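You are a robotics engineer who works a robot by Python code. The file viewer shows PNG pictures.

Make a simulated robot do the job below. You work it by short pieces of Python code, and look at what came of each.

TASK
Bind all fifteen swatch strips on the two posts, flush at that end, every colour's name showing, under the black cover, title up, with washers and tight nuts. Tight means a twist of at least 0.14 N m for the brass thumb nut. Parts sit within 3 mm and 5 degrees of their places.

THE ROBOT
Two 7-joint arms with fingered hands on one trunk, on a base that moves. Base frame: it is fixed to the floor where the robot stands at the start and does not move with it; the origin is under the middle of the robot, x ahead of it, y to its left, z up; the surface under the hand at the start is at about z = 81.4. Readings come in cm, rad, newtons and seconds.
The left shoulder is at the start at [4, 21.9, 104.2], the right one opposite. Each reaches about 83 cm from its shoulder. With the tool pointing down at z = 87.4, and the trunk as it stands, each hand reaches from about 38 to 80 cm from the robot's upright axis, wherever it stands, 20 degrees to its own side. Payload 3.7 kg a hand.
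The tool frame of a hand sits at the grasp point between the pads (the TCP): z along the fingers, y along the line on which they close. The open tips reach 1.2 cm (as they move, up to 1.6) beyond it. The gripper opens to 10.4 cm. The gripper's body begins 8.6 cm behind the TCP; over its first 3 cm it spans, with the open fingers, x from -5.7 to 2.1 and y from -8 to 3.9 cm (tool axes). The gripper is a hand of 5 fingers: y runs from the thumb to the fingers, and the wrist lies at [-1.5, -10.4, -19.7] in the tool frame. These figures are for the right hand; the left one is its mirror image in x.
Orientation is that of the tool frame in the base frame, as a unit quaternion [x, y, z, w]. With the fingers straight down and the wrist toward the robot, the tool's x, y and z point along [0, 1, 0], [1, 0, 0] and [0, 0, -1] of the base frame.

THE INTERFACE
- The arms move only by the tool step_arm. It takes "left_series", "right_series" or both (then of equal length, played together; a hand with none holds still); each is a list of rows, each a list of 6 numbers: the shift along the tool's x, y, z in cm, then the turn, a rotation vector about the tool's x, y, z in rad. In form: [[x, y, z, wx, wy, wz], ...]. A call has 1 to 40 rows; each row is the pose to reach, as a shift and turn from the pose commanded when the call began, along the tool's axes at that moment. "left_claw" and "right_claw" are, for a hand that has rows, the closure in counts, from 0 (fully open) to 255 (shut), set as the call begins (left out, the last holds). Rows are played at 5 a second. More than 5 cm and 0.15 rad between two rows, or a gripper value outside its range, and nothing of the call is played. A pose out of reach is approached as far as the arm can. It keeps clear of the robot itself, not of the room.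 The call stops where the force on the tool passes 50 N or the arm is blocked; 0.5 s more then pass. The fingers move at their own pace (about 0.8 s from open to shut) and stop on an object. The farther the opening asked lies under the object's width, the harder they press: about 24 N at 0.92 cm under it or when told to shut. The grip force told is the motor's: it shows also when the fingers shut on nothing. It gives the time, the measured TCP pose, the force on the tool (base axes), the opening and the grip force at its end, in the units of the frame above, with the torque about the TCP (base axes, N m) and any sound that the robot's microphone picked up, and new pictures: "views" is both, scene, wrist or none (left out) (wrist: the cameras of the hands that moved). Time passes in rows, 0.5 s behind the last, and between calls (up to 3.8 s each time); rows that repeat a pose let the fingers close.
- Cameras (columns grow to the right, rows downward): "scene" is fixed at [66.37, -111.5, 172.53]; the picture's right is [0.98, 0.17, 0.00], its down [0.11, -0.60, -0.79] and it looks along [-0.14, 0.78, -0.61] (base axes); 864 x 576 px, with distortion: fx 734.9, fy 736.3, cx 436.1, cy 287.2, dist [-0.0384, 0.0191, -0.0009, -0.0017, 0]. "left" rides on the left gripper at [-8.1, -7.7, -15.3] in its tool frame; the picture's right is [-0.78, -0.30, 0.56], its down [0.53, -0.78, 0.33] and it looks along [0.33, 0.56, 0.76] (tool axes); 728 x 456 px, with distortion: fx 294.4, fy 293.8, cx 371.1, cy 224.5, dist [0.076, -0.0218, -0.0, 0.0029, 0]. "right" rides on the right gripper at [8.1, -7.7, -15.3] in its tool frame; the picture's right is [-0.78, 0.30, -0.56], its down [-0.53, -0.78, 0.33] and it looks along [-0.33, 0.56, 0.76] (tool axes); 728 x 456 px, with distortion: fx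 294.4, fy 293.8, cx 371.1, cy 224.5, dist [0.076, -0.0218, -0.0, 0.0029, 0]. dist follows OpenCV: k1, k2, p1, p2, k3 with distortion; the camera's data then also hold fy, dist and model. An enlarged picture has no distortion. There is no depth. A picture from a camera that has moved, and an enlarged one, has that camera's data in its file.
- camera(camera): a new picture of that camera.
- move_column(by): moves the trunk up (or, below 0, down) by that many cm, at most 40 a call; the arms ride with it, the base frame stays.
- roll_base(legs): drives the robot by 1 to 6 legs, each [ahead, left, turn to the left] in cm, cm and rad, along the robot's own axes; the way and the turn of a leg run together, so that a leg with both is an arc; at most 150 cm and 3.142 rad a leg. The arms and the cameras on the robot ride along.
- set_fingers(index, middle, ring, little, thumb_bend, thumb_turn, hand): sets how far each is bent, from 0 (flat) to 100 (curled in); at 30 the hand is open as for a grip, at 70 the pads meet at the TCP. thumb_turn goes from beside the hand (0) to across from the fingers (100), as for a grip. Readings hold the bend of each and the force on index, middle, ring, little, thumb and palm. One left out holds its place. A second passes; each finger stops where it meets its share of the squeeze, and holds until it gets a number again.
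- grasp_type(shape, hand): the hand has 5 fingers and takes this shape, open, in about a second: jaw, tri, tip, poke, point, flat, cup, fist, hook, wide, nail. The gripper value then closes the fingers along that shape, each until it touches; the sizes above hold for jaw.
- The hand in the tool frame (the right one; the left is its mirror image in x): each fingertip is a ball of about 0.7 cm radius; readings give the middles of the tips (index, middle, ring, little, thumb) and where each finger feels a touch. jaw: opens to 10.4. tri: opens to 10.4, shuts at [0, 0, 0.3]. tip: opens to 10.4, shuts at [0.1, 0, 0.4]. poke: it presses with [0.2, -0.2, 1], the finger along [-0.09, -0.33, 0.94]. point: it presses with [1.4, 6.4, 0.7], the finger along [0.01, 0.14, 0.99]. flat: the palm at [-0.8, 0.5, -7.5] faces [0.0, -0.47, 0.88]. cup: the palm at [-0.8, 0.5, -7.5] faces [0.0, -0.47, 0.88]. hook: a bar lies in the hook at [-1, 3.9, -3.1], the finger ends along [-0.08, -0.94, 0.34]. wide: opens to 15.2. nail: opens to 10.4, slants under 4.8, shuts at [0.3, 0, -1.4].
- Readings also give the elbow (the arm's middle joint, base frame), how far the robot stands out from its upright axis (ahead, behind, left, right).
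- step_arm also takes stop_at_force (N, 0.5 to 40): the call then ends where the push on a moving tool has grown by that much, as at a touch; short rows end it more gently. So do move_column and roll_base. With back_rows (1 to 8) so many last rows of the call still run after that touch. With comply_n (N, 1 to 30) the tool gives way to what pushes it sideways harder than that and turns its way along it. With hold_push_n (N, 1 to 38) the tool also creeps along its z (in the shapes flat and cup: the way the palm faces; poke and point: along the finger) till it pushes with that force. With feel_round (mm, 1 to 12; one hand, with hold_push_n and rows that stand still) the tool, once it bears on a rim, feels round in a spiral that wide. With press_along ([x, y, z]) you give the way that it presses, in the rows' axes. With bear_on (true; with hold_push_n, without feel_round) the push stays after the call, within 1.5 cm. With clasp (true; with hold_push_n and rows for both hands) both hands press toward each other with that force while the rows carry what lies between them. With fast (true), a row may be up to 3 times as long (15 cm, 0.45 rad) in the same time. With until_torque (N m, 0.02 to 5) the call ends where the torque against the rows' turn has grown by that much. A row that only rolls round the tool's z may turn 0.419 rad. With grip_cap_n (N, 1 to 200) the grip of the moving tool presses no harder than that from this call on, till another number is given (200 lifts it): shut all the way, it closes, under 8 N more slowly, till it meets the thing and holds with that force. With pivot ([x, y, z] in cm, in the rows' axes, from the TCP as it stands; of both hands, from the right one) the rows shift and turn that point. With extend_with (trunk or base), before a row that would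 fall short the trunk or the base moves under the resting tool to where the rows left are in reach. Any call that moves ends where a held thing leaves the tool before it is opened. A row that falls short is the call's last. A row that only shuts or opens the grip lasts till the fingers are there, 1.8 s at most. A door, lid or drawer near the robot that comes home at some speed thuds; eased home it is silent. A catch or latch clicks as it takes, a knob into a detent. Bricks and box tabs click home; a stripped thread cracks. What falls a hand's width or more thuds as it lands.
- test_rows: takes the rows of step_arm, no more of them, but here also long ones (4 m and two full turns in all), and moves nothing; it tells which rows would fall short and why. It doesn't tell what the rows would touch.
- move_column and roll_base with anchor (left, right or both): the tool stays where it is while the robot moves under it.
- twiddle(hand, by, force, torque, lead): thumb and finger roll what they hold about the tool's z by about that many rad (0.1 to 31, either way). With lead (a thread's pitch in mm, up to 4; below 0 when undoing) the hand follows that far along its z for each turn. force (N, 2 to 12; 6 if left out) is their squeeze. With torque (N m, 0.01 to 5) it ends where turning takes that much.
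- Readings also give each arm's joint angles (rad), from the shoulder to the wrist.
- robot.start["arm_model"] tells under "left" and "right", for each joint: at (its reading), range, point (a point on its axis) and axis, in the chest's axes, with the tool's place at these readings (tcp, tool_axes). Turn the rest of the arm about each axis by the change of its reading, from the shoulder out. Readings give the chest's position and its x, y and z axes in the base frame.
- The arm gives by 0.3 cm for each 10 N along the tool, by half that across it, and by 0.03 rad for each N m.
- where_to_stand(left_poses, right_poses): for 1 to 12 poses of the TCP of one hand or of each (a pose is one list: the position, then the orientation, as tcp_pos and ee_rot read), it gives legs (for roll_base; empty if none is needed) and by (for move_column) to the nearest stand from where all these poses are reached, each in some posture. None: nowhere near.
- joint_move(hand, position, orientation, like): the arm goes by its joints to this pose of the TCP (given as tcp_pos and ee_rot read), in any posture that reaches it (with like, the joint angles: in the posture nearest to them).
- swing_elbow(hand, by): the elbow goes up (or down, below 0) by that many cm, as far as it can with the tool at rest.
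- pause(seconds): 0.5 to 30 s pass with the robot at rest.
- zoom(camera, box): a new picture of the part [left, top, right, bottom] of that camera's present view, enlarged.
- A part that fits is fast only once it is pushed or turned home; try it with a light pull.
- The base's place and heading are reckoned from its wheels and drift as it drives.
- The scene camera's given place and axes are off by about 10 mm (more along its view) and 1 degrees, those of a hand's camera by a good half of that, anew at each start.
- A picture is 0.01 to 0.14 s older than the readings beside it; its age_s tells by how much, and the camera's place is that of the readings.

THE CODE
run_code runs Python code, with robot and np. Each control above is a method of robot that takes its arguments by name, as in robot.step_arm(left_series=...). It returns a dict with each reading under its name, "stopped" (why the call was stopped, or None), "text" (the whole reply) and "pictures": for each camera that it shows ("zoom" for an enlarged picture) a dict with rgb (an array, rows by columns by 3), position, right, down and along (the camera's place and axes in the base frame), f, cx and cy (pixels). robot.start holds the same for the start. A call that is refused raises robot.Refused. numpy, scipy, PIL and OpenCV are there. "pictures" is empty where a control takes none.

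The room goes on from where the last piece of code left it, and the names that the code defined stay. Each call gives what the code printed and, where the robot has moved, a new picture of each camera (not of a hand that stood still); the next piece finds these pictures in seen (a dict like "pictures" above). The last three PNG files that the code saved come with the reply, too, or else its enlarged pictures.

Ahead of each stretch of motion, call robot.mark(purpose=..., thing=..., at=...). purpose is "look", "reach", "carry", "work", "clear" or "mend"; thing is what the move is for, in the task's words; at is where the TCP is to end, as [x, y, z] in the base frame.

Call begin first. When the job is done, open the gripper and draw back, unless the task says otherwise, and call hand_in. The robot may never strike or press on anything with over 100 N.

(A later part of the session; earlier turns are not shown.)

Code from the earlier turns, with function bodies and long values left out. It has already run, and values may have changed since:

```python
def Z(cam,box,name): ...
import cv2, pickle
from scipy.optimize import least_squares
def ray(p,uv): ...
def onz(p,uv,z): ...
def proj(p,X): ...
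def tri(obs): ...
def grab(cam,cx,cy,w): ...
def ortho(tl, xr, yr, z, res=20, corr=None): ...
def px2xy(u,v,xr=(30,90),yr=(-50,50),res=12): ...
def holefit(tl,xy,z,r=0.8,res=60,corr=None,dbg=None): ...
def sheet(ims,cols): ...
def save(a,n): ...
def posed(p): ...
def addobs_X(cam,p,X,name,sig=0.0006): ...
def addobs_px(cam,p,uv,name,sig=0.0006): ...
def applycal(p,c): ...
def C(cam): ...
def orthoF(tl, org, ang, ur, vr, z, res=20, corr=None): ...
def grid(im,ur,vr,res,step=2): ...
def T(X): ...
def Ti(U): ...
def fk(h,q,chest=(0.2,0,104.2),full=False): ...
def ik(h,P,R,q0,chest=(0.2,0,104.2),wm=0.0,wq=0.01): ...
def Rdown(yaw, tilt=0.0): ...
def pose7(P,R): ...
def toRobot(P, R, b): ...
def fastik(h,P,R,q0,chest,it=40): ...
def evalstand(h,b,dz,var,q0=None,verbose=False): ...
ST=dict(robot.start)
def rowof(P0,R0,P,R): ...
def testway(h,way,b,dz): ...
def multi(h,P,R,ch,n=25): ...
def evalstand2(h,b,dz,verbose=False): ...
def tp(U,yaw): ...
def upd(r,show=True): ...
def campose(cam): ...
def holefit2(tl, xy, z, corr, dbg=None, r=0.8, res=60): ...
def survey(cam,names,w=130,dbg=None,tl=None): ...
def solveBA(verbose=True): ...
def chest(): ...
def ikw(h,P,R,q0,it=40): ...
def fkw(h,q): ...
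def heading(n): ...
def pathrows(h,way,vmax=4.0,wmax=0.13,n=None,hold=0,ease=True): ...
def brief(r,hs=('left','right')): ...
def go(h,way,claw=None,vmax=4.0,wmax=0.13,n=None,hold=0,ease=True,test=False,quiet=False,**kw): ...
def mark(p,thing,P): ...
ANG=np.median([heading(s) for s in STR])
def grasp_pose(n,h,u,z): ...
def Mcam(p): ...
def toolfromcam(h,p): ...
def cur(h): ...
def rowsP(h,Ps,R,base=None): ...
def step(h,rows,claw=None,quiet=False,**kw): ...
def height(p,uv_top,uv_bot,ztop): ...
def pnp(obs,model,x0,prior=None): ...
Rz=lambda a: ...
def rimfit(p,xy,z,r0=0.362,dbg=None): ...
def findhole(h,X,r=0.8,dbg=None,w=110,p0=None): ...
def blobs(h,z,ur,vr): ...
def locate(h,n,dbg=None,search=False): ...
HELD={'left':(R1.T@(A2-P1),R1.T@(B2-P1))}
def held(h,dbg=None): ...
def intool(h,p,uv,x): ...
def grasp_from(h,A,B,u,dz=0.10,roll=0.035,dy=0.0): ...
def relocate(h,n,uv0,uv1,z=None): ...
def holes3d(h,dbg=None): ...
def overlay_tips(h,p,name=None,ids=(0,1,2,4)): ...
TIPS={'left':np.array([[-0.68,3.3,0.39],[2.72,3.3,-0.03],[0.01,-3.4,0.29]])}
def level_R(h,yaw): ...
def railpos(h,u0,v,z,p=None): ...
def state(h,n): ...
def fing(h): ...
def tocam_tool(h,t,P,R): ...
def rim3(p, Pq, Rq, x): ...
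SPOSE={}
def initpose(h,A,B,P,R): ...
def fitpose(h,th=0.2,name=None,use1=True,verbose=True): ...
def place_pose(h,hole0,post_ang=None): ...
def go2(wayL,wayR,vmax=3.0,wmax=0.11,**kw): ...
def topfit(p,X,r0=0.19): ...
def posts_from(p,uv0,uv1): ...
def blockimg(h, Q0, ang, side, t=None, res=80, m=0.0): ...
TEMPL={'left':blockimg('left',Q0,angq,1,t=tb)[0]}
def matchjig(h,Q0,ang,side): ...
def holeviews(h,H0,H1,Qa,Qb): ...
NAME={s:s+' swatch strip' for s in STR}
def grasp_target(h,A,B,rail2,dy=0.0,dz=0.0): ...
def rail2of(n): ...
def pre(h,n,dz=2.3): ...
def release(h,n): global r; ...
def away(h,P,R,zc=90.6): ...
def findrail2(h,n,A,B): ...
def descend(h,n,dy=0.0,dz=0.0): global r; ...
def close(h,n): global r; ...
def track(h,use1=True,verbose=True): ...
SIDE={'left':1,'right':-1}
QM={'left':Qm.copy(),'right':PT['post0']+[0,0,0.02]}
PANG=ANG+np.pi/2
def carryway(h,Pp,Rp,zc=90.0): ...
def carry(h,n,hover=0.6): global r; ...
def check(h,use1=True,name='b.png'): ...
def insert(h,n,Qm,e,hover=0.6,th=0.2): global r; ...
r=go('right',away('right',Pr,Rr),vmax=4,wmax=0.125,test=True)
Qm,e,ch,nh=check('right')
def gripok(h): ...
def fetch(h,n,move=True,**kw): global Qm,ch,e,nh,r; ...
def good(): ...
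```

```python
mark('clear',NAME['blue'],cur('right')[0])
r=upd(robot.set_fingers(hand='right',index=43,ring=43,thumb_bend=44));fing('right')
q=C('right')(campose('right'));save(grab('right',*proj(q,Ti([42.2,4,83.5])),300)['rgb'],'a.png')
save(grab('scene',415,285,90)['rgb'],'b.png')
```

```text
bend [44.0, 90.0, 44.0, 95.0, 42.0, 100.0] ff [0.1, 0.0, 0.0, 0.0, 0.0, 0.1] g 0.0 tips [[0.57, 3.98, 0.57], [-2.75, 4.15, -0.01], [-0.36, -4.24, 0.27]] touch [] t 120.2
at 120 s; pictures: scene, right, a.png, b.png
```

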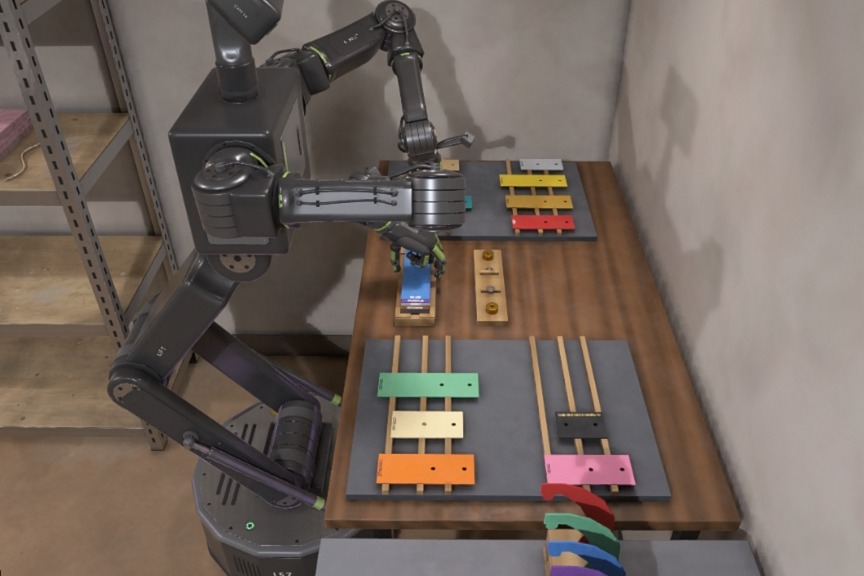

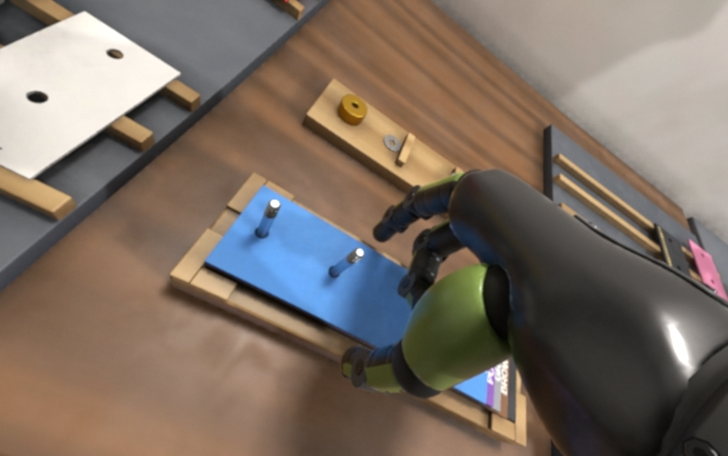

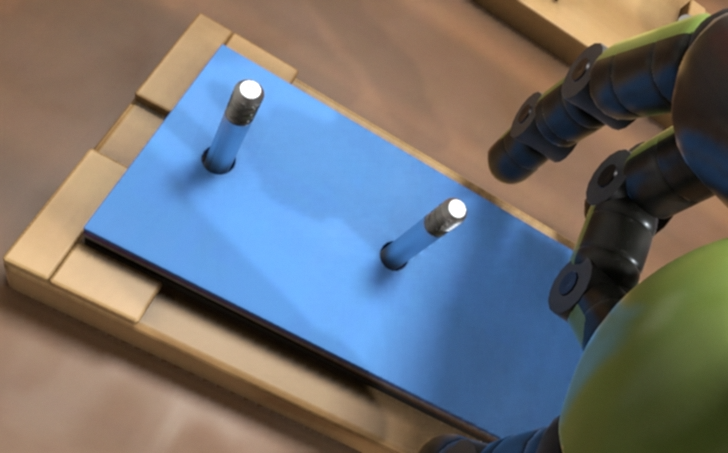

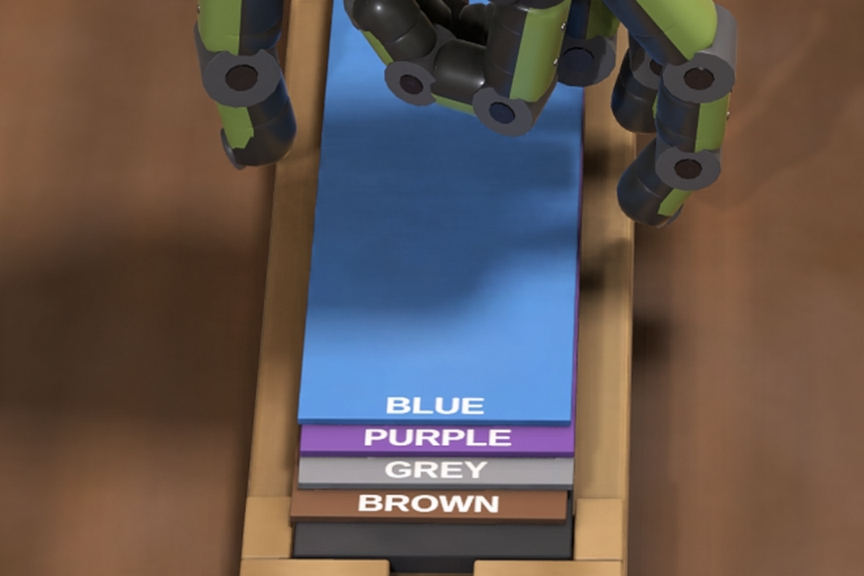

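```python
def findposts(h,w=150):
    q=C(h)(campose(h));out=[]
    for Q in (QM[h],QM[h]-4.797*np.array([np.cos(PANG),np.sin(PANG),0])):
        t=C(h)(grab(h,*proj(q,Q),100));best=None
        for du in np.arange(-.3,.31,.1):
            for dv in np.arange(-.3,.31,.1):
                an=np.arange(24)*np.pi/12;D=np.stack([np.cos(an),np.sin(an),0*an],1);c=Q+[du,dv,0]
                def smp(rr): uv=proj(t,c+D*rr).astype(np.float32);return cv2.remap(t['rgb'],uv[None,:,0],uv[None,:,1],cv2.INTER_LINEAR)[0].astype(float)
                a,b_=smp(0.13),smp(0.25);s=np.median(np.linalg.norm(a-b_,axis=1))-2*np.linalg.norm(a.std(0))
                if best is None or s>best[0]: best=(s,c)
        X,rad=topfit(t,best[1]);out.append((X,rad,t))
    o=q['position'];k=4.797/np.linalg.norm(out[0][0]-out[1][0])
    print('flats',round(out[0][1],3),round(out[1][1],3),'scale',round(k,4))
    return [o+(x[0]-o)*k for x in out]
Q0,Q1=findposts('right');angq=np.arctan2(*(Q0-Q1)[1::-1]);print(T(Q0),T(Q1),np.degrees(angq-ANG))
Qx,im=matchjig('right',Q0,angq,-1)
TEMPL['right']=blockimg('right',Q0,angq,-1)[0]
def jmask(side):
    us=3.0-(np.arange(336)+.5)/80;vs=np.abs((-2.55 if side>0 else 4.3)-(np.arange(140)+.5)/80)
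    U,V=np.meshgrid(us,vs,indexing='ij');return (((V>3.0)&(V<3.93)&(U>-0.6)&(U<2.6))|((U>1.7)&(U<2.6)&(V<3.93))).astype(np.float32)
def matchjig(h,Q0,ang,side):
    im,t=blockimg(h,Q0,ang,side,m=0.5)
    def ed(a):
        g=cv2.GaussianBlur(np.log(a.astype(np.float32).sum(2)+30),(0,0),1.5)
        return np.sqrt(np.hypot(cv2.Sobel(g,cv2.CV_32F,1,0),cv2.Sobel(g,cv2.CV_32F,0,1)))
    s=cv2.matchTemplate(ed(im),ed(TEMPL[h]),cv2.TM_CCOEFF_NORMED,mask=jmask(side));s[~np.isfinite(s)]=0
    i,j=np.unravel_index(s.argmax(),s.shape)
    d=Rz(ang)@np.array([-(i-40)/80,-(j-40)/80,0]);print('jig match',round(float(s.max()),2),'shift',T(d).round(3))
    global JS;JS=float(s.max())
    return Q0+d,im
matchjig('right',Q0,angq,-1)
save(sheet([TEMPL['right'],(TEMPL['right']*jmask(-1)[...,None]).astype(np.uint8),TEMPL['left'],(TEMPL['left']*jmask(1)[...,None]).astype(np.uint8)],4),'a.png')
```

```text
flats 0.2 0.201 scale 1.0043
[42.155  7.677 86.883] [42.156  2.88  86.883] 90.00512490231158
jig match 0.58 shift [-0.063  0.037  0.   ]
jig match 1.0 shift [0. 0. 0.]
at 120 s; pictures: a.png
```

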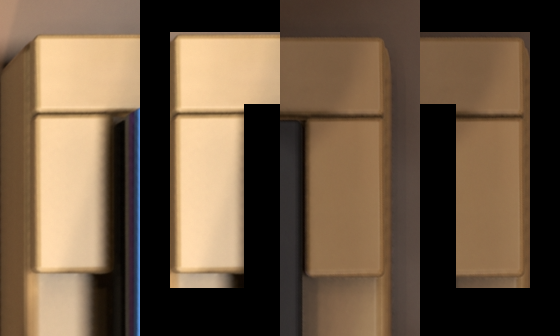

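```python
COUNT=4
TIPS['left']=np.array([[-0.62,3.3,0.41],[2.70,3.3,0.0],[0.0,-3.4,0.30]]);TIPS['right']=np.array([[0.62,3.3,0.41],[-2.70,3.3,0.0],[-0.1,-3.4,0.30]])
def release(h,n):
    global r
    mark('clear',NAME[n],cur(h)[0]+[0,0,6])
    r=upd(robot.set_fingers(hand=h,index=45,ring=45,thumb_bend=45,thumb_turn=98));fing(h)
def close(h,n):
    global r
    r=upd(robot.set_fingers(hand=h,index=53,ring=53,thumb_bend=52));fing(h)
    HELD[h]=state(h,n);initpose(h,*HELD[h],*cur(h))
def park(h,n):
    global r
    Pr,Rr=pre(h,n);mark('reach',NAME[n],Pr)
    r=go(h,away(h,Pr,Rr),vmax=4,wmax=0.125,test=True)
def good(): return nh==2 and JS>0.45 and np.abs(ch[:3]).max()<0.12 and np.abs(ch[3:]).max()<0.02 and np.abs(e[:2]).max()<0.4 and 0.35<e[2]<1.1
park('right','green')
fetch('left','teal',move=False)
```

```text
right T [ 45.85 -32.69  85.2 ] yaw -89.82 z [0.119 0.021] F [-0.5, -0.7, -0.4] M [-0.01, -0.01, 0.04] gap 7.72 g 0.0 ff [0.0, 0.1, 0.0, 0.0, 0.1, 0.0]
teal rim 0.377 0.378 inl 1.0 1.0 z 82.554
rail 3 [48.61 48.6 ]
left T [45.71 28.06 82.86] yaw 90.93 z [0.123 0.029] F [-0.4, 0.0, -0.4] M [-0.01, -0.03, 0.03] gap 6.26 g 0.1 ff [0.1, 0.0, 0.0, 0.0, 0.3, 0.0]
teal rim 0.379 0.38 inl 1.0 0.9 z 82.616
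  holes in tool [-6.846  0.029  1.113] [-2.087  0.011  0.508] tips rel top [-0.14, -0.12, -0.21]
  bend [50.0, 90.0, 51.0, 95.0, 45.0, 100.0] ff [0.6, 0.0, 0.7, 0.0, 1.8, 0.0] g 1.4 tips [[-0.56, 3.32, 0.5], [2.63, 3.23, 0.13], [0.18, -3.71, 0.38]] touch [[-0.57, 2.6, 0.48], [2.7, 2.65, 0.18], [0.47, -3.19, 0.39]] t 128.1
teal rim 0.378 0.379 inl 1.0 1.0 z 82.617
  holes in tool [-6.806 -0.014  1.107] [-2.049 -0.113  0.5  ] tips rel top [-0.17, -0.2, -0.19]
left T [42.05  0.7  87.94] yaw -181.05 z [-0.022  0.123] F [-0.6, 0.0, -0.7] M [0.0, -0.01, 0.02] gap 5.44 g 1.3 ff [1.0, 0.0, 0.5, 0.0, 1.4, 0.1]
  bend [51.0, 90.0, 52.0, 95.0, 44.0, 100.0] ff [1.0, 0.0, 0.5, 0.0, 1.4, 0.1] g 1.3 tips [[-0.54, 3.09, 0.53], [2.73, 3.14, 0.15], [0.31, -3.84, 0.41]] touch [[-0.51, 2.45, 0.51], [2.8, 2.47, 0.12], [0.33, -3.07, 0.37]] t 132.8
track: change [ 0.05  -0.191  0.017 -0.002 -0.018] cost 5.9 holes 2
jig match 0.78 shift [0.05  0.062 0.   ]
hole0-post [ 0.281 -0.045  0.732] hole1-post [ 0.208 -0.044  0.729]
at 133 s; pictures: scene, right, left, b.png
```

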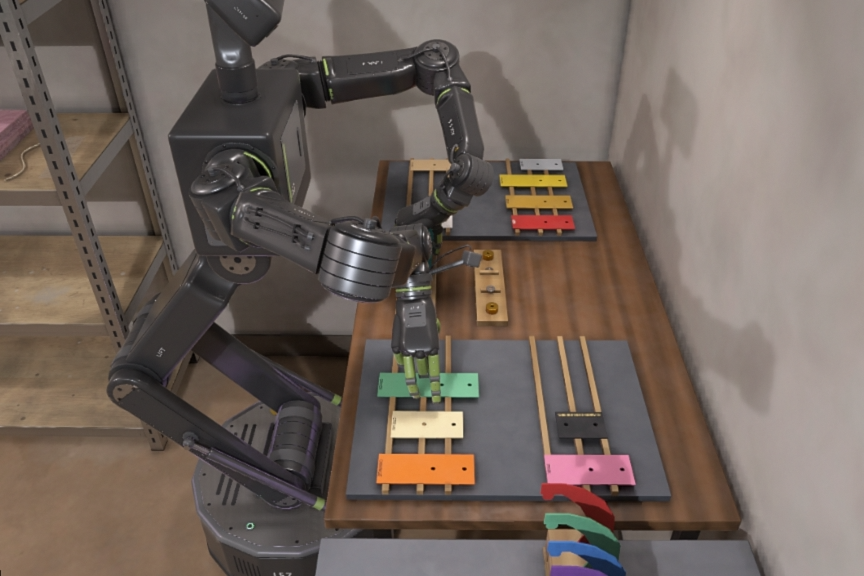

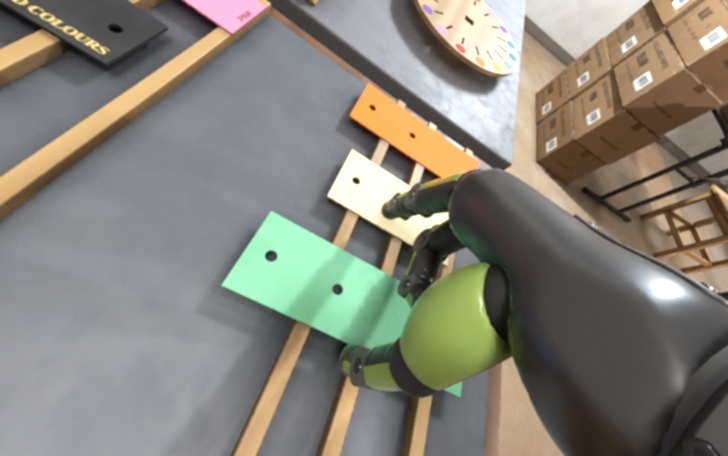

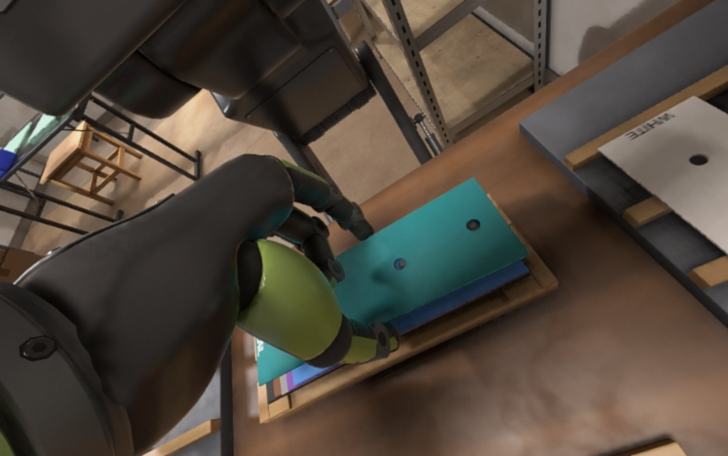

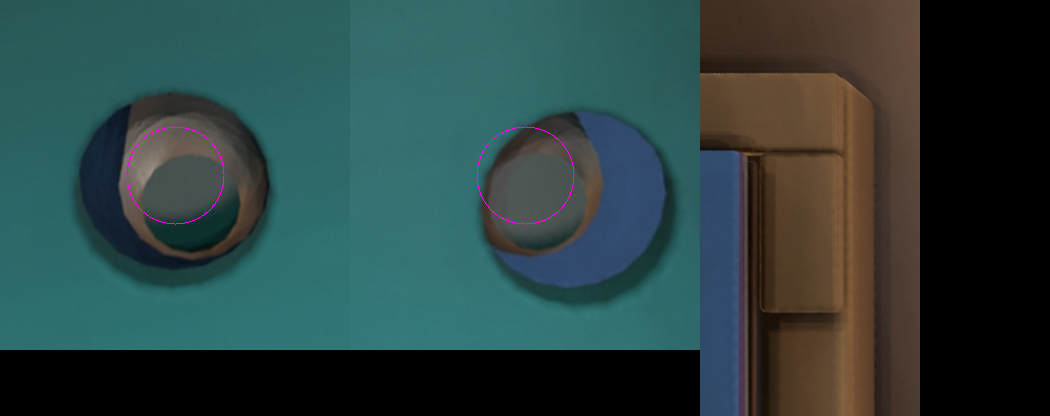

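```python
def seeposts(h,Qg,name='b.png',th=0.2,use1=True):
    Pq,Rq=SPOSE[h];p0=campose(h);P1,R1=toolfromcam(h,p0);q=C(h)(p0);o=q['position'];Rw=R1@Rq
    dq=np.array([np.cos(PANG),np.sin(PANG),0]);res=250;out=[];ims=[]
    for k,x in enumerate([0,-4.797] if use1 else [0]):
        H=P1+R1@Pq+x*Rw[:,0];Q=Qg+x*dq
        t=C(h)(grab(h,*proj(q,H),70));im=orthoF([t],Q,ANG,(-.8,.8),(-.8,.8),Q[2],res);n=im.shape[0]
        def topx(X):
            Y=o+(X-o)*(Q[2]-o[2])/(X[2]-o[2]);d=T(Y-Q);return np.array([n/2-d[1]*res-.5,n/2-d[0]*res-.5]),(Q[2]-o[2])/(X[2]-o[2])
        yy,xx=np.mgrid[:n,:n];ap=np.ones((n,n),bool)
        for X in (H,H-th*Rw[:,2]):
            c,s=topx(X);ap&=np.hypot(xx-c[0],yy-c[1])<0.335*s*res
        g=cv2.GaussianBlur(np.sqrt(im.astype(np.float32)),(0,0),1.8)
        gx=np.stack([cv2.Sobel(g[...,i],cv2.CV_32F,1,0) for i in range(3)],-1);gy=np.stack([cv2.Sobel(g[...,i],cv2.CV_32F,0,1) for i in range(3)],-1)
        c2,s2=topx(Q-[0,0,0.1]);c1=topx(Q)[0];an=np.arange(90)*np.pi/45;D=np.stack([np.cos(an),np.sin(an)],1)
        toward=(c2-c1)/np.linalg.norm(c2-c1)
        sh=np.arange(-90,91,1);S=np.zeros((len(sh),len(sh)),np.float32)
        for (c,rad,sel) in ((c1,0.198*res,np.ones(90,bool)),(c2,0.298*s2*res,D@toward<0.1)):
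            for d in D[sel]:
                G=np.minimum(np.linalg.norm(gx*d[0]+gy*d[1],axis=2),3.0)-0.7*np.minimum(np.linalg.norm(gx*d[1]-gy*d[0],axis=2),3.0);G=G*ap
                px=np.round(c+d*rad).astype(int);S+=G[px[1]-90:px[1]+91,px[0]-90:px[0]+91]
        i,j=np.unravel_index(S.argmax(),S.shape);d=np.array([sh[j],sh[i]])
        m=np.hypot(*np.meshgrid(sh-d[0],sh-d[1]))>12
        out.append((Q+Ti([-d[1]/res,-d[0]/res,0]),float(S.max()),float(S[m].max())))
        cv2.circle(im,tuple(np.round(c1+d).astype(int).tolist()),int(0.198*res),(255,0,255),1);ims.append(im)
    save(sheet(ims,2),name)
    print('flats',[(T(a-Qg).round(3),round(s),round(s2)) for a,s,s2 in out])
    return out,o
def fuse(h,Qg,out,o,zprior):
    # posts' place from the two flats, with a prior on the height
    def f(x):
        r=[]
        for k,(a,s,s2) in enumerate(out):
            X=x[:3]-k*4.797*np.array([np.cos(x[3]),np.sin(x[3]),0]);Y=o+(X-o)*(a[2]-o[2])/(X[2]-o[2]);r+=list((Y-a)[:2]/0.012)
        return np.r_[r,(x[2]-zprior)/0.09,(x[3]-PANG)/0.003]
    s=least_squares(f,np.r_[Qg,PANG]);print('posts',T(s.x[:3]),'yaw',round(np.degrees(s.x[3]-PANG),2),'cost %.1f'%s.cost);return s.x[:3],s.x[3],s.cost
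out,o=seeposts('left',Qm)
Qf,af,cf=fuse('left',Qm,out,o,Qm[2]+0.5*(e[2]-0.7))
Pq,Rq=SPOSE['left'];P1,R1=cur('left');print('hole0-post',T(P1+R1@Pq-Qf))
```

```text
flats [(array([-0.108, -0.068,  0.   ]), 214, 164), (array([-0.1  , -4.845,  0.   ]), 183, 164)]
posts [42.088  7.518 86.913] yaw 0.04 cost 0.4
hole0-post [0.408 0.017 0.776]
at 133 s; pictures: b.png
```

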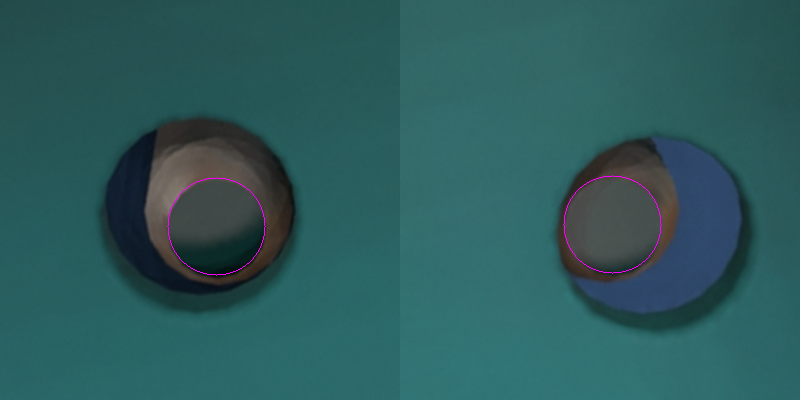

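```python
def insert(h,n,Q,ang,th=0.2,gap=0.2):
    global r
    Pp,Rp=place_pose(h,Q,ang);P0,R0=cur(h);z0=P0[2]-Pp[2]
    zend=-4.47+0.2*COUNT+th+gap
    zs=[max(z0-0.08,th+0.3),th+0.2,th,-0.05,-0.35]
    rem=zs[-1]-zend;k=max(2,int(np.ceil(rem/0.6)));s=np.arange(1,k+1)/k
    zs+=list(zs[-1]-rem*(s+0.12*np.sin(np.pi*s)))
    mark('carry',NAME[n],Pp+[0,0,zend])
    r=step(h,rowsP(h,[Pp+[0,0,z] for z in zs],Rp,(P0,R0)),stop_at_force=4);fing(h)
    Pq,Rq=SPOSE[h];P1,R1=cur(h);q=C(h)(campose(h))
    t=grab(h,*proj(q,P1+R1@(Pq+Rq@np.array([-2,0,0]))),260);save(t['rgb'],'a.png')
QM['left']=(QM['left']+Qf)/2
insert('left','teal',Qf,af)
```

```text
left T [41.74  0.62 83.81] yaw -180.27 z [-0.034  0.122] F [-1.1, 0.2, 0.4] M [-0.03, -0.02, 0.0] gap 5.45 g 1.5 ff [0.6, 0.0, 0.3, 0.1, 1.5, 0.0]
  bend [51.0, 90.0, 52.0, 95.0, 44.0, 100.0] ff [0.6, 0.0, 0.3, 0.1, 1.5, 0.0] g 1.5 tips [[-0.54, 3.09, 0.53], [2.73, 3.14, 0.15], [0.31, -3.84, 0.41]] touch [[-0.64, 2.36, 0.47], [0.34, -3.22, 0.41]] t 135.5
at 136 s; pictures: scene, left, a.png
```

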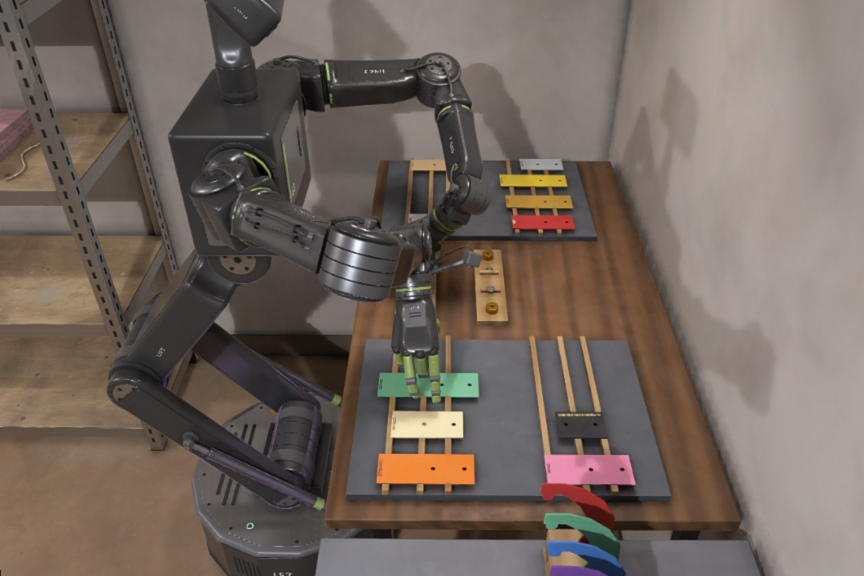

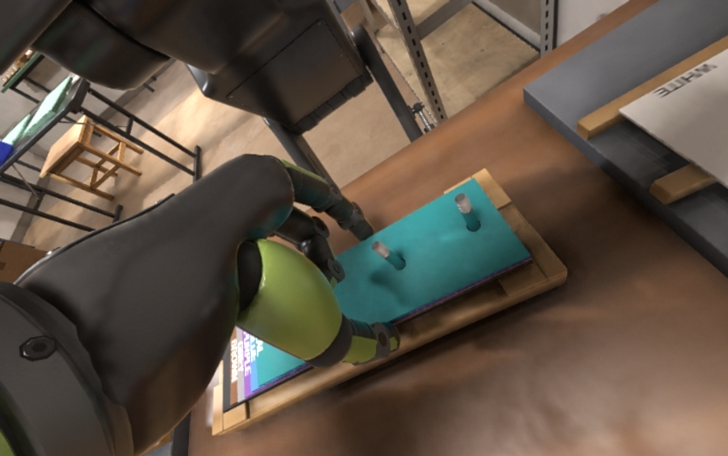

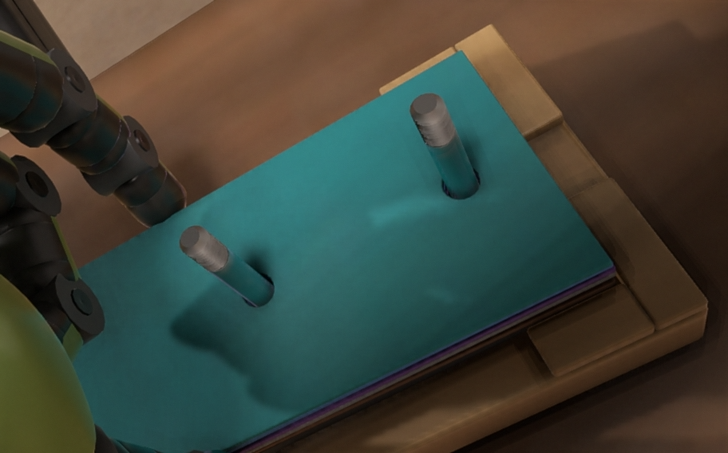

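```python
release('left','teal');COUNT=5
park('left','yellow')
fing('left');fing('right')
```

```text
bend [47.0, 90.0, 45.0, 95.0, 45.0, 99.0] ff [0.0, 0.0, 0.0, 0.0, 0.1, 0.0] g 0.0 tips [[-0.63, 3.73, 0.41], [2.69, 3.99, 0.02], [-0.26, -4.11, 0.28]] touch [] t 136.8
left T [70.7  38.39 85.03] yaw 90.17 z [0.124 0.022] F [-0.4, -0.3, -0.4] M [-0.02, 0.0, -0.01] gap 6.51 g 0.0 ff [0.0, 0.0, 0.1, 0.0, 0.0, 0.1]
  bend [45.0, 90.0, 45.0, 95.0, 45.0, 99.0] ff [0.0, 0.0, 0.1, 0.0, 0.0, 0.1] g 0.0 tips [[-0.64, 4.01, 0.38], [2.69, 3.99, 0.02], [-0.26, -4.11, 0.28]] touch [] t 141.5
  bend [30.0, 90.0, 43.0, 95.0, 43.0, 100.0] ff [0.0, 0.1, 0.0, 0.0, 0.0, 0.0] g 0.0 tips [[0.56, 5.99, 0.24], [-2.75, 4.15, -0.01], [-0.3, -4.08, 0.34]] touch [] t 141.5
at 142 s; pictures: scene, left
```

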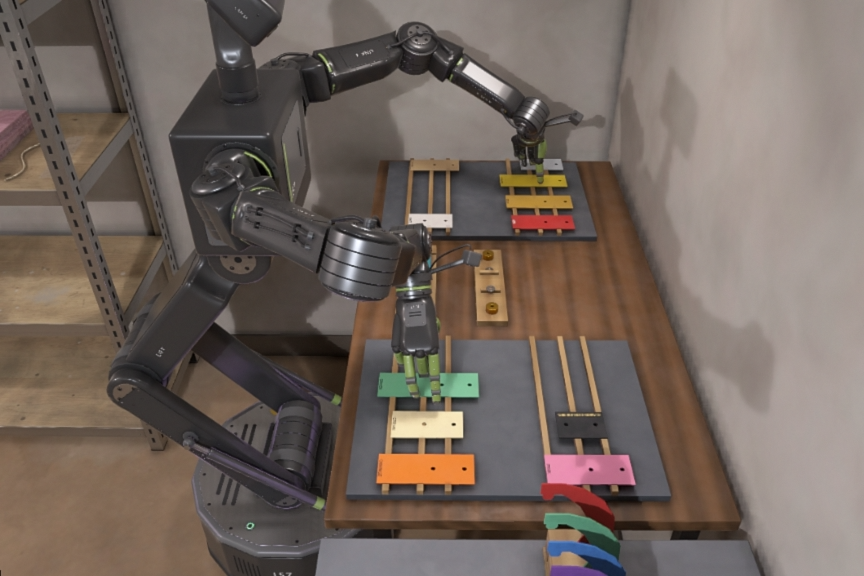

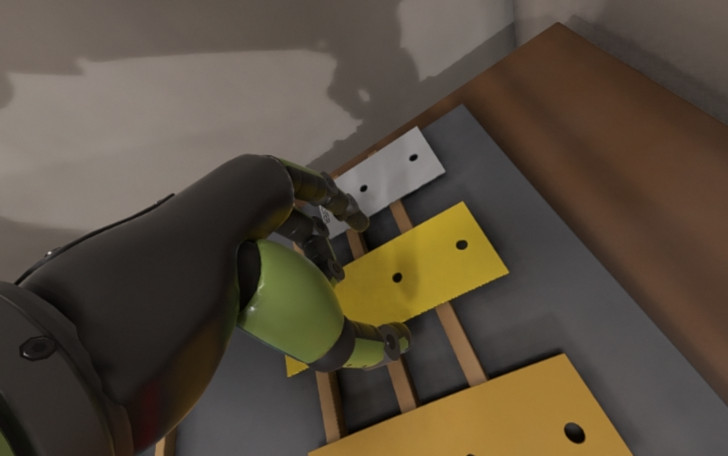

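```python
TIPS['right'][2,0]=0.0
def release(h,n):
    global r
    mark('clear',NAME[n],cur(h)[0]+[0,0,6])
    r=upd(robot.set_fingers(hand=h,index=45,ring=45,thumb_bend=45,thumb_turn=99));fing(h)
def carry(h,n,hover=0.7):
    global r
    Pp,Rp=place_pose(h,QM[h]+Ti([SIDE[h]*0.22,0,hover]),PANG)
    mark('carry',NAME[n],Pp)
    r=go(h,carryway(h,Pp,Rp),vmax=3.4,wmax=0.115,test=True);fing(h)
    assert not r['stopped']
def check(h,use1=True,th=0.2,hover=0.7):
    global Qf,af,OK
    Pq,Rq,P1,R1,ch,nh=track(h,use1)
    Qm,im=matchjig(h,QM[h],PANG,SIDE[h]);H0=P1+R1@Pq
    out,o=seeposts(h,Qm,th=th,use1=use1)
    Qf,af,cf=fuse(h,Qm,out,o,Qm[2]+0.5*(H0[2]-Qm[2]-hover));e=H0-Qf;print('hole0-post',T(e))
    OK=nh==(2 if use1 else 1) and cf<4 and np.linalg.norm((Qf-Qm)[:2])<0.2 and np.abs(ch[:3]).max()<0.25 and np.abs(ch[3:]).max()<0.03 and th+0.15<e[2]<1.15
    print('OK',OK)
def fetch(h,n,move=True,**kw):
    if move: park(h,n)
    descend(h,n,**kw);close(h,n);gripok(h)
    carry(h,n);check(h)
mark('reach',NAME['green'],cur('right')[0]-[0,0,2.3])
r=upd(robot.set_fingers(hand='right',index=45,ring=45,thumb_bend=45,thumb_turn=99));fing('right')
fetch('right','green',move=False)
```

```text
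bend [32.0, 90.0, 45.0, 95.0, 44.0, 98.0] ff [0.1, 0.1, 0.0, 0.0, 0.0, 0.0] g 0.1 tips [[0.54, 5.6, 0.51], [-2.76, 4.06, -0.02], [0.16, -4.11, 0.29]] touch [] t 142.7
green rim 0.379 0.381 inl 1.0 1.0 z 82.555
rail 3 [48.47 48.48]
STOPPED: stopped in row 6 (right hand): the force on the tool changed by as much as was asked; the commanded pose now lies on the row's line, as far along as the tool got
right T [ 45.8  -32.7   83.21] yaw -90.26 z [0.123 0.006] F [-0.1, -0.7, 1.6] M [-0.07, -0.01, -0.02] gap 8.19 g 0.4 ff [1.0, 0.0, 0.0, 0.0, 0.0, 0.0]
["stopped in row 6 (right hand): the force on the tool changed by as much as was asked; the commanded pose now lies on the row's line, as far along as the tool got"]
Traceback (most recent call last):
  File "code80", line 27, in <module>
    fetch('right','green',move=False)
    ~~~~~^^^^^^^^^^^^^^^^^^^^^^^^^^^^
  File "code80", line 23, in fetch
    descend(h,n,**kw);close(h,n);gripok(h)
    ~~~~~~~^^^^^^^^^^
  File "code66", line 16, in descend
    assert not r['stopped']
           ^^^^^^^^^^^^^^^^
AssertionError
at 145 s; pictures: scene, right, 689_zoom.png, 691_zoom.png, 693_zoom.png
```

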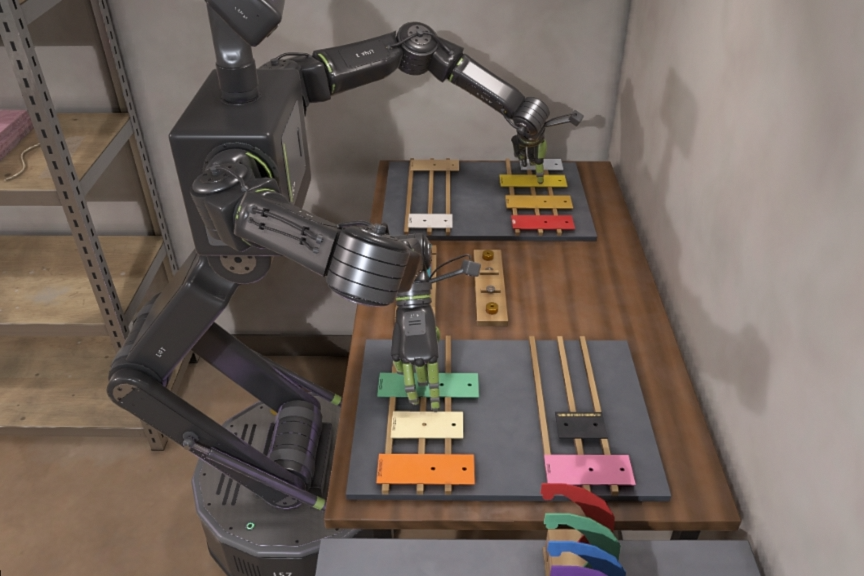

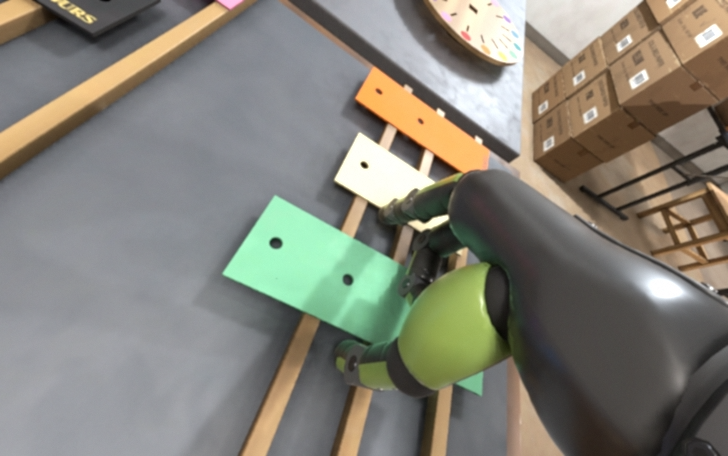

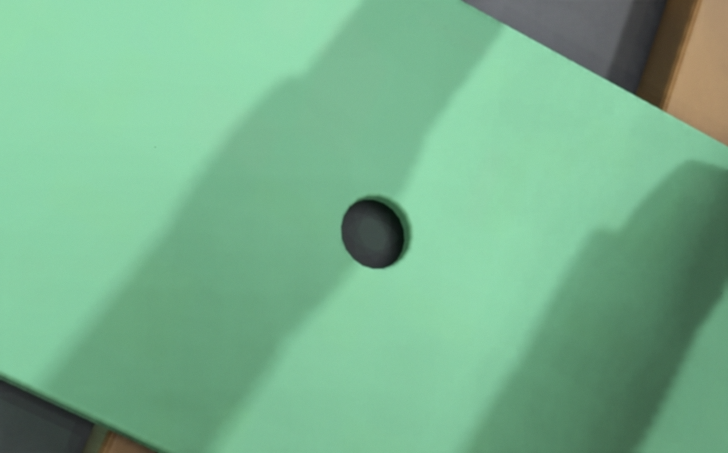

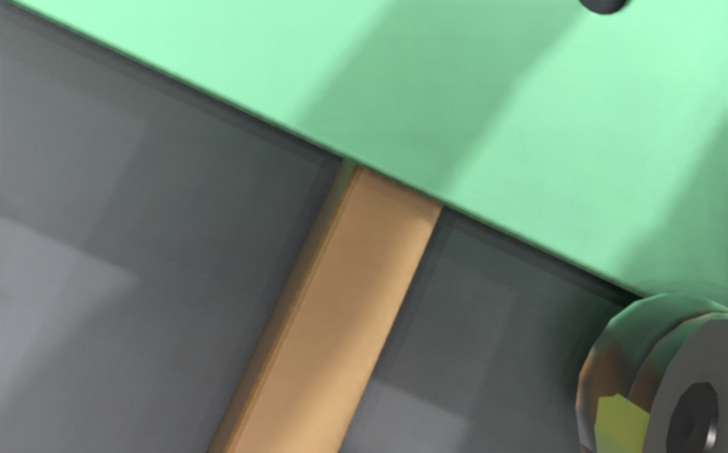

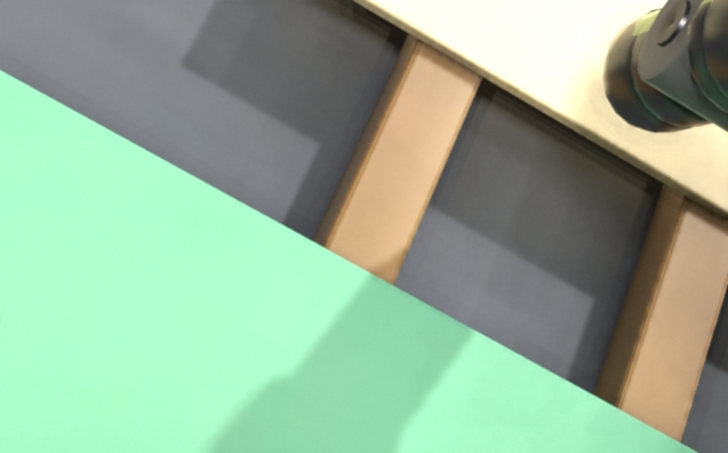

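```python
fing('right')
P0,R0=cur('right');mark('mend',NAME['green'],P0+[0,0,0.5])
r=step('right',rowsP('right',[P0+[0,0,0.5]],R0,(P0,R0)),grip_cap_n=12);fing('right')
r=upd(robot.set_fingers(hand='right',index=45));fing('right')
```

```text
bend [32.0, 90.0, 45.0, 95.0, 44.0, 98.0] ff [1.0, 0.0, 0.0, 0.0, 0.0, 0.0] g 0.4 tips [[0.54, 5.6, 0.51], [-2.76, 4.06, -0.02], [0.16, -4.11, 0.29]] touch [[0.33, 6.2, 0.68]] t 144.5
right T [ 45.85 -32.57  83.55] yaw -90.14 z [0.123 0.01 ] F [0.1, 0.2, -0.5] M [0.0, 0.02, -0.03] gap 8.18 g 0.1 ff [0.0, 0.0, 0.0, 0.0, 0.0, 0.1]
  bend [32.0, 90.0, 45.0, 95.0, 44.0, 98.0] ff [0.0, 0.0, 0.0, 0.0, 0.0, 0.1] g 0.1 tips [[0.54, 5.6, 0.51], [-2.76, 4.06, -0.02], [0.16, -4.11, 0.29]] touch [] t 145.1
  bend [30.0, 90.0, 45.0, 95.0, 44.0, 98.0] ff [0.0, 0.0, 0.0, 0.0, 0.1, 0.0] g 0.1 tips [[0.67, 5.9, 0.27], [-2.76, 4.06, -0.02], [0.16, -4.11, 0.29]] touch [] t 146.0
at 146 s; pictures: scene, right
```

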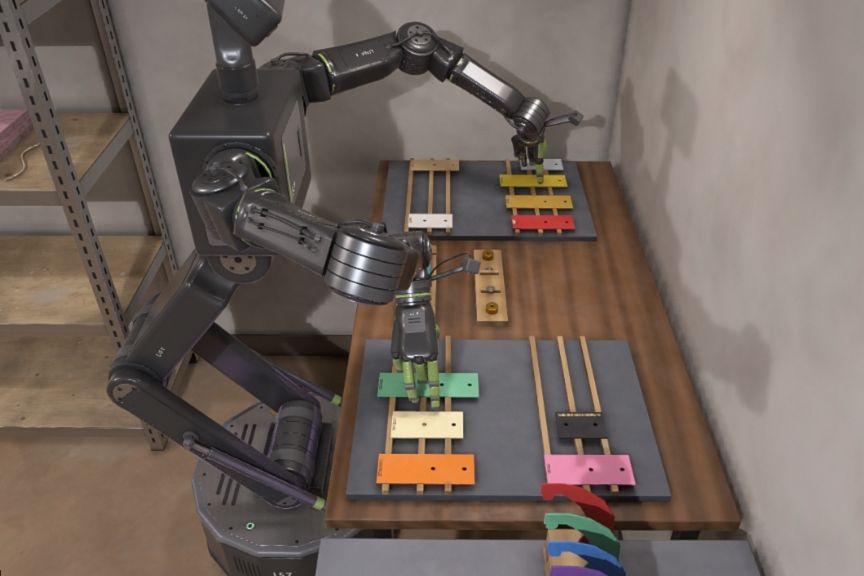

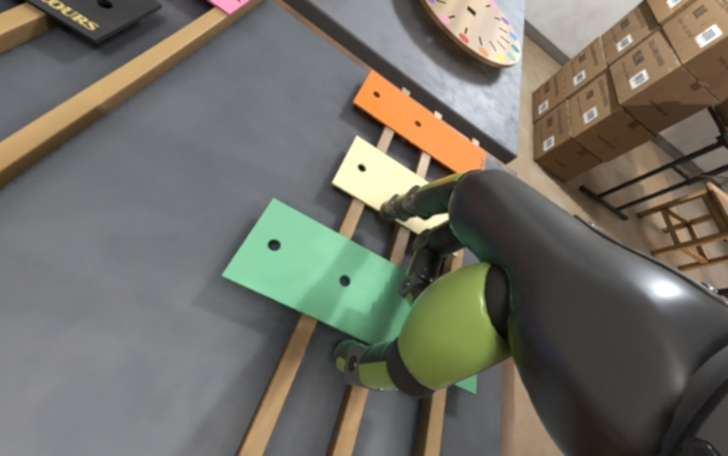

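```python
P0,R0=cur('right');mark('mend',NAME['green'],P0+[0,0,1.6])
r=step('right',rowsP('right',[P0+[0,0,z] for z in (0.8,1.6)],R0,(P0,R0)),quiet=True)
r=upd(robot.grasp_type(shape='jaw',hand='right'));fing('right')
r=step('right',[[0,0,0,0,0,0]],claw=95,grip_cap_n=30,quiet=True);fing('right')
r=upd(robot.set_fingers(hand='right',index=45,middle=90,ring=45,little=95,thumb_bend=45,thumb_turn=99));fing('right')
```

```text
bend [30.0, 37.0, 33.0, 40.0, 33.0, 97.0] ff [0.0, 0.1, 0.0, 0.1, 0.1, 0.1] g 0.2 tips [[0.61, 5.92, 0.3], [-2.67, 5.69, 0.02], [0.02, -5.9, 0.18]] touch [] t 147.7
  bend [46.0, 45.0, 45.0, 45.0, 45.0, 99.0] ff [0.0, 0.1, 0.1, 0.0, 0.1, 0.0] g 0.2 tips [[0.59, 3.95, 0.45], [-2.7, 4.12, 0.06], [-0.05, -4.02, 0.28]] touch [] t 149.1
  bend [45.0, 76.0, 45.0, 72.0, 47.0, 99.0] ff [0.0, 0.0, 0.0, 0.1, 0.0, 0.0] g 0.1 tips [[0.59, 3.95, 0.45], [-2.7, 4.12, 0.06], [0.11, -4.12, 0.29]] touch [] t 150.3
at 150 s; pictures: scene, right
```

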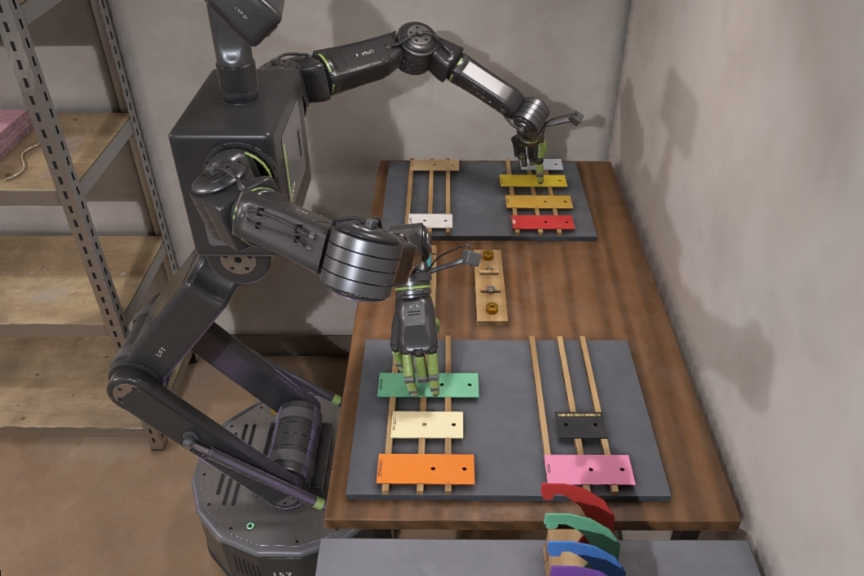

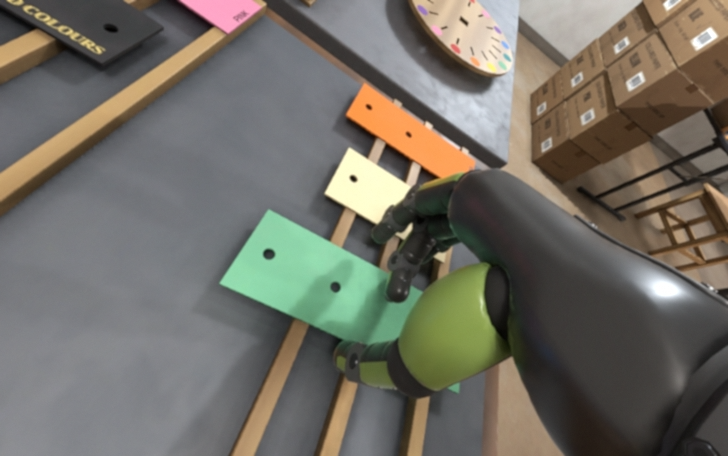

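```python
_descend=descend
def descend(h,n,**kw):
    b_=ST[h+'_bend'];assert all(43<=b_[i]<=47.5 for i in (0,2,4)),b_
    _descend(h,n,**kw)
fetch('right','green',move=False)
```

```text
green rim 0.379 0.388 inl 1.0 0.76 z 82.519
rail 3 [48.51 48.5 ]
right T [ 45.74 -32.48  82.95] yaw -90.21 z [0.12 0.01] F [-0.1, 0.5, -0.4] M [0.01, 0.01, 0.0] gap 6.6 g 0.1 ff [0.0, 0.0, 0.0, 0.0, 0.1, 0.0]
green rim 0.383 0.383 inl 1.0 0.85 z 82.63
  holes in tool [6.402 0.015 1.096] [1.64  0.034 0.519] tips rel top [-0.02, -0.03, 0.01]
  bend [49.0, 85.0, 50.0, 75.0, 55.0, 100.0] ff [1.0, 0.0, 1.2, 0.0, 2.3, 0.0] g 1.8 tips [[0.55, 3.37, 0.37], [-2.67, 3.22, 0.12], [0.09, -3.42, 0.23]] touch [[0.61, 2.78, 0.34], [-2.66, 2.79, 0.13], [0.09, -2.87, 0.43]] t 153.4
green rim 0.381 0.38 inl 1.0 0.86 z 82.63
  holes in tool [6.379 0.18  1.124] [1.618 0.097 0.546] tips rel top [0.07, -0.07, 0.1]
right T [41.91  1.2  87.78] yaw 0.89 z [-0.015  0.128] F [-0.7, 0.6, 0.5] M [0.01, 0.01, -0.03] gap 5.37 g 1.9 ff [0.9, 0.1, 1.1, 0.0, 2.1, 0.0]
  bend [49.0, 85.0, 50.0, 75.0, 55.0, 99.0] ff [0.9, 0.1, 1.1, 0.0, 2.1, 0.0] g 1.9 tips [[0.55, 3.37, 0.37], [-2.67, 3.22, 0.12], [0.13, -3.4, 0.38]] touch [[0.61, 2.72, 0.41], [-2.69, 2.68, 0.08], [0.16, -2.75, 0.37]] t 157.5
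track: change [ 0.025  0.005  0.037  0.004 -0.006] cost 0.8 holes 2
jig match 0.73 shift [0.1   0.162 0.   ]
flats [(array([-0.08 ,  0.004,  0.   ]), 321, 174), (array([-0.084, -4.753,  0.   ]), 218, 156)]
posts [42.23   7.746 86.808] yaw -0.02 cost 0.1
hole0-post [-0.193 -0.04   0.618]
OK True
at 157 s; pictures: scene, right, b.png
```

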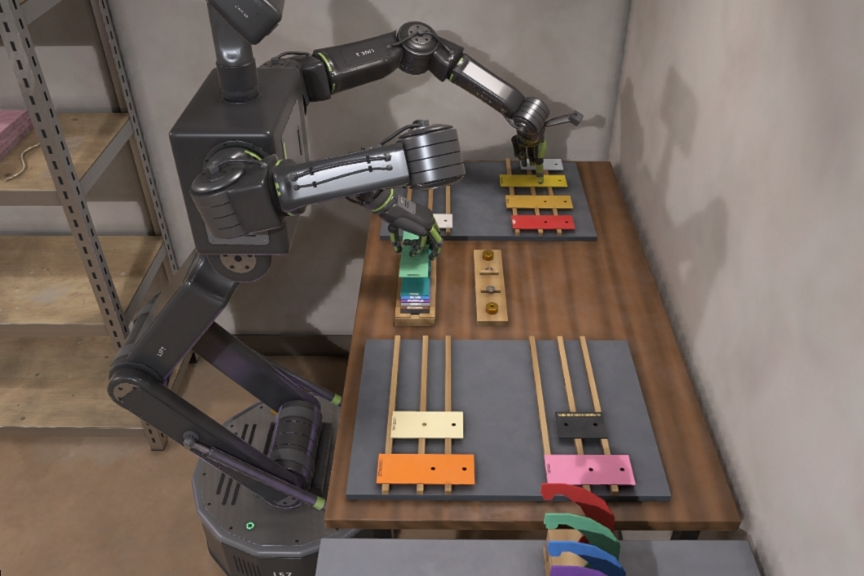

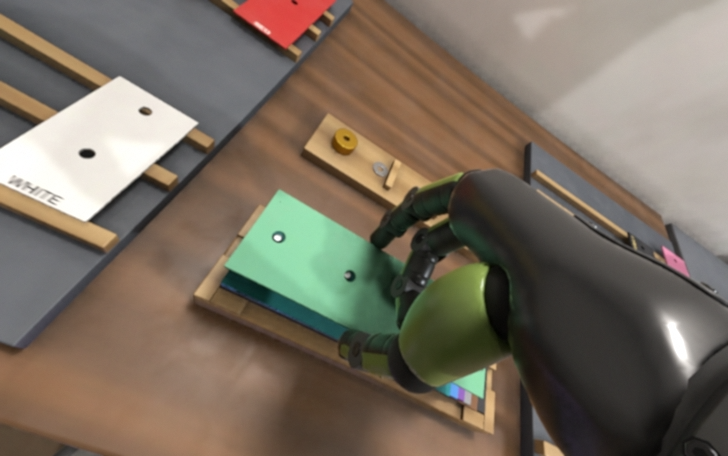

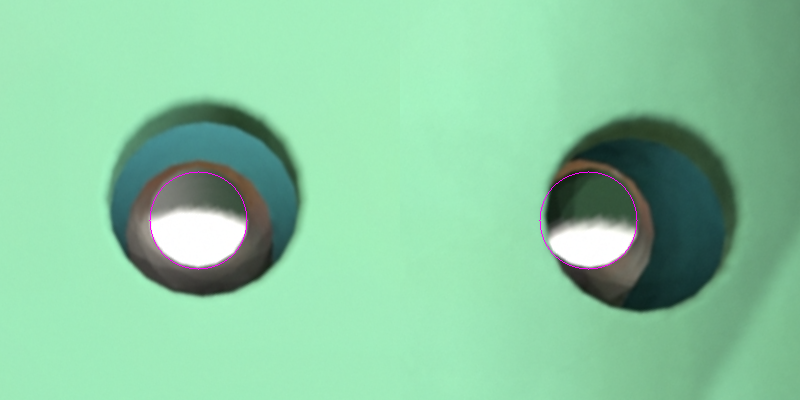

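```python
QM['right']=(QM['right']+Qf)/2
insert('right','green',Qf,af)
```

```text
right T [41.98  1.15 84.08] yaw 1.41 z [-0.008  0.117] F [-0.4, 0.7, -1.0] M [-0.04, 0.0, 0.0] gap 5.37 g 1.9 ff [1.1, 0.0, 1.1, 0.0, 2.2, 0.0]
  bend [49.0, 85.0, 50.0, 75.0, 55.0, 99.0] ff [1.1, 0.0, 1.1, 0.0, 2.2, 0.0] g 1.9 tips [[0.55, 3.37, 0.37], [-2.67, 3.22, 0.12], [0.13, -3.4, 0.38]] touch [[0.56, 2.83, 0.38], [-2.75, 2.69, 0.0], [0.13, -2.79, 0.37]] t 160.0
at 160 s; pictures: scene, right, a.png
```

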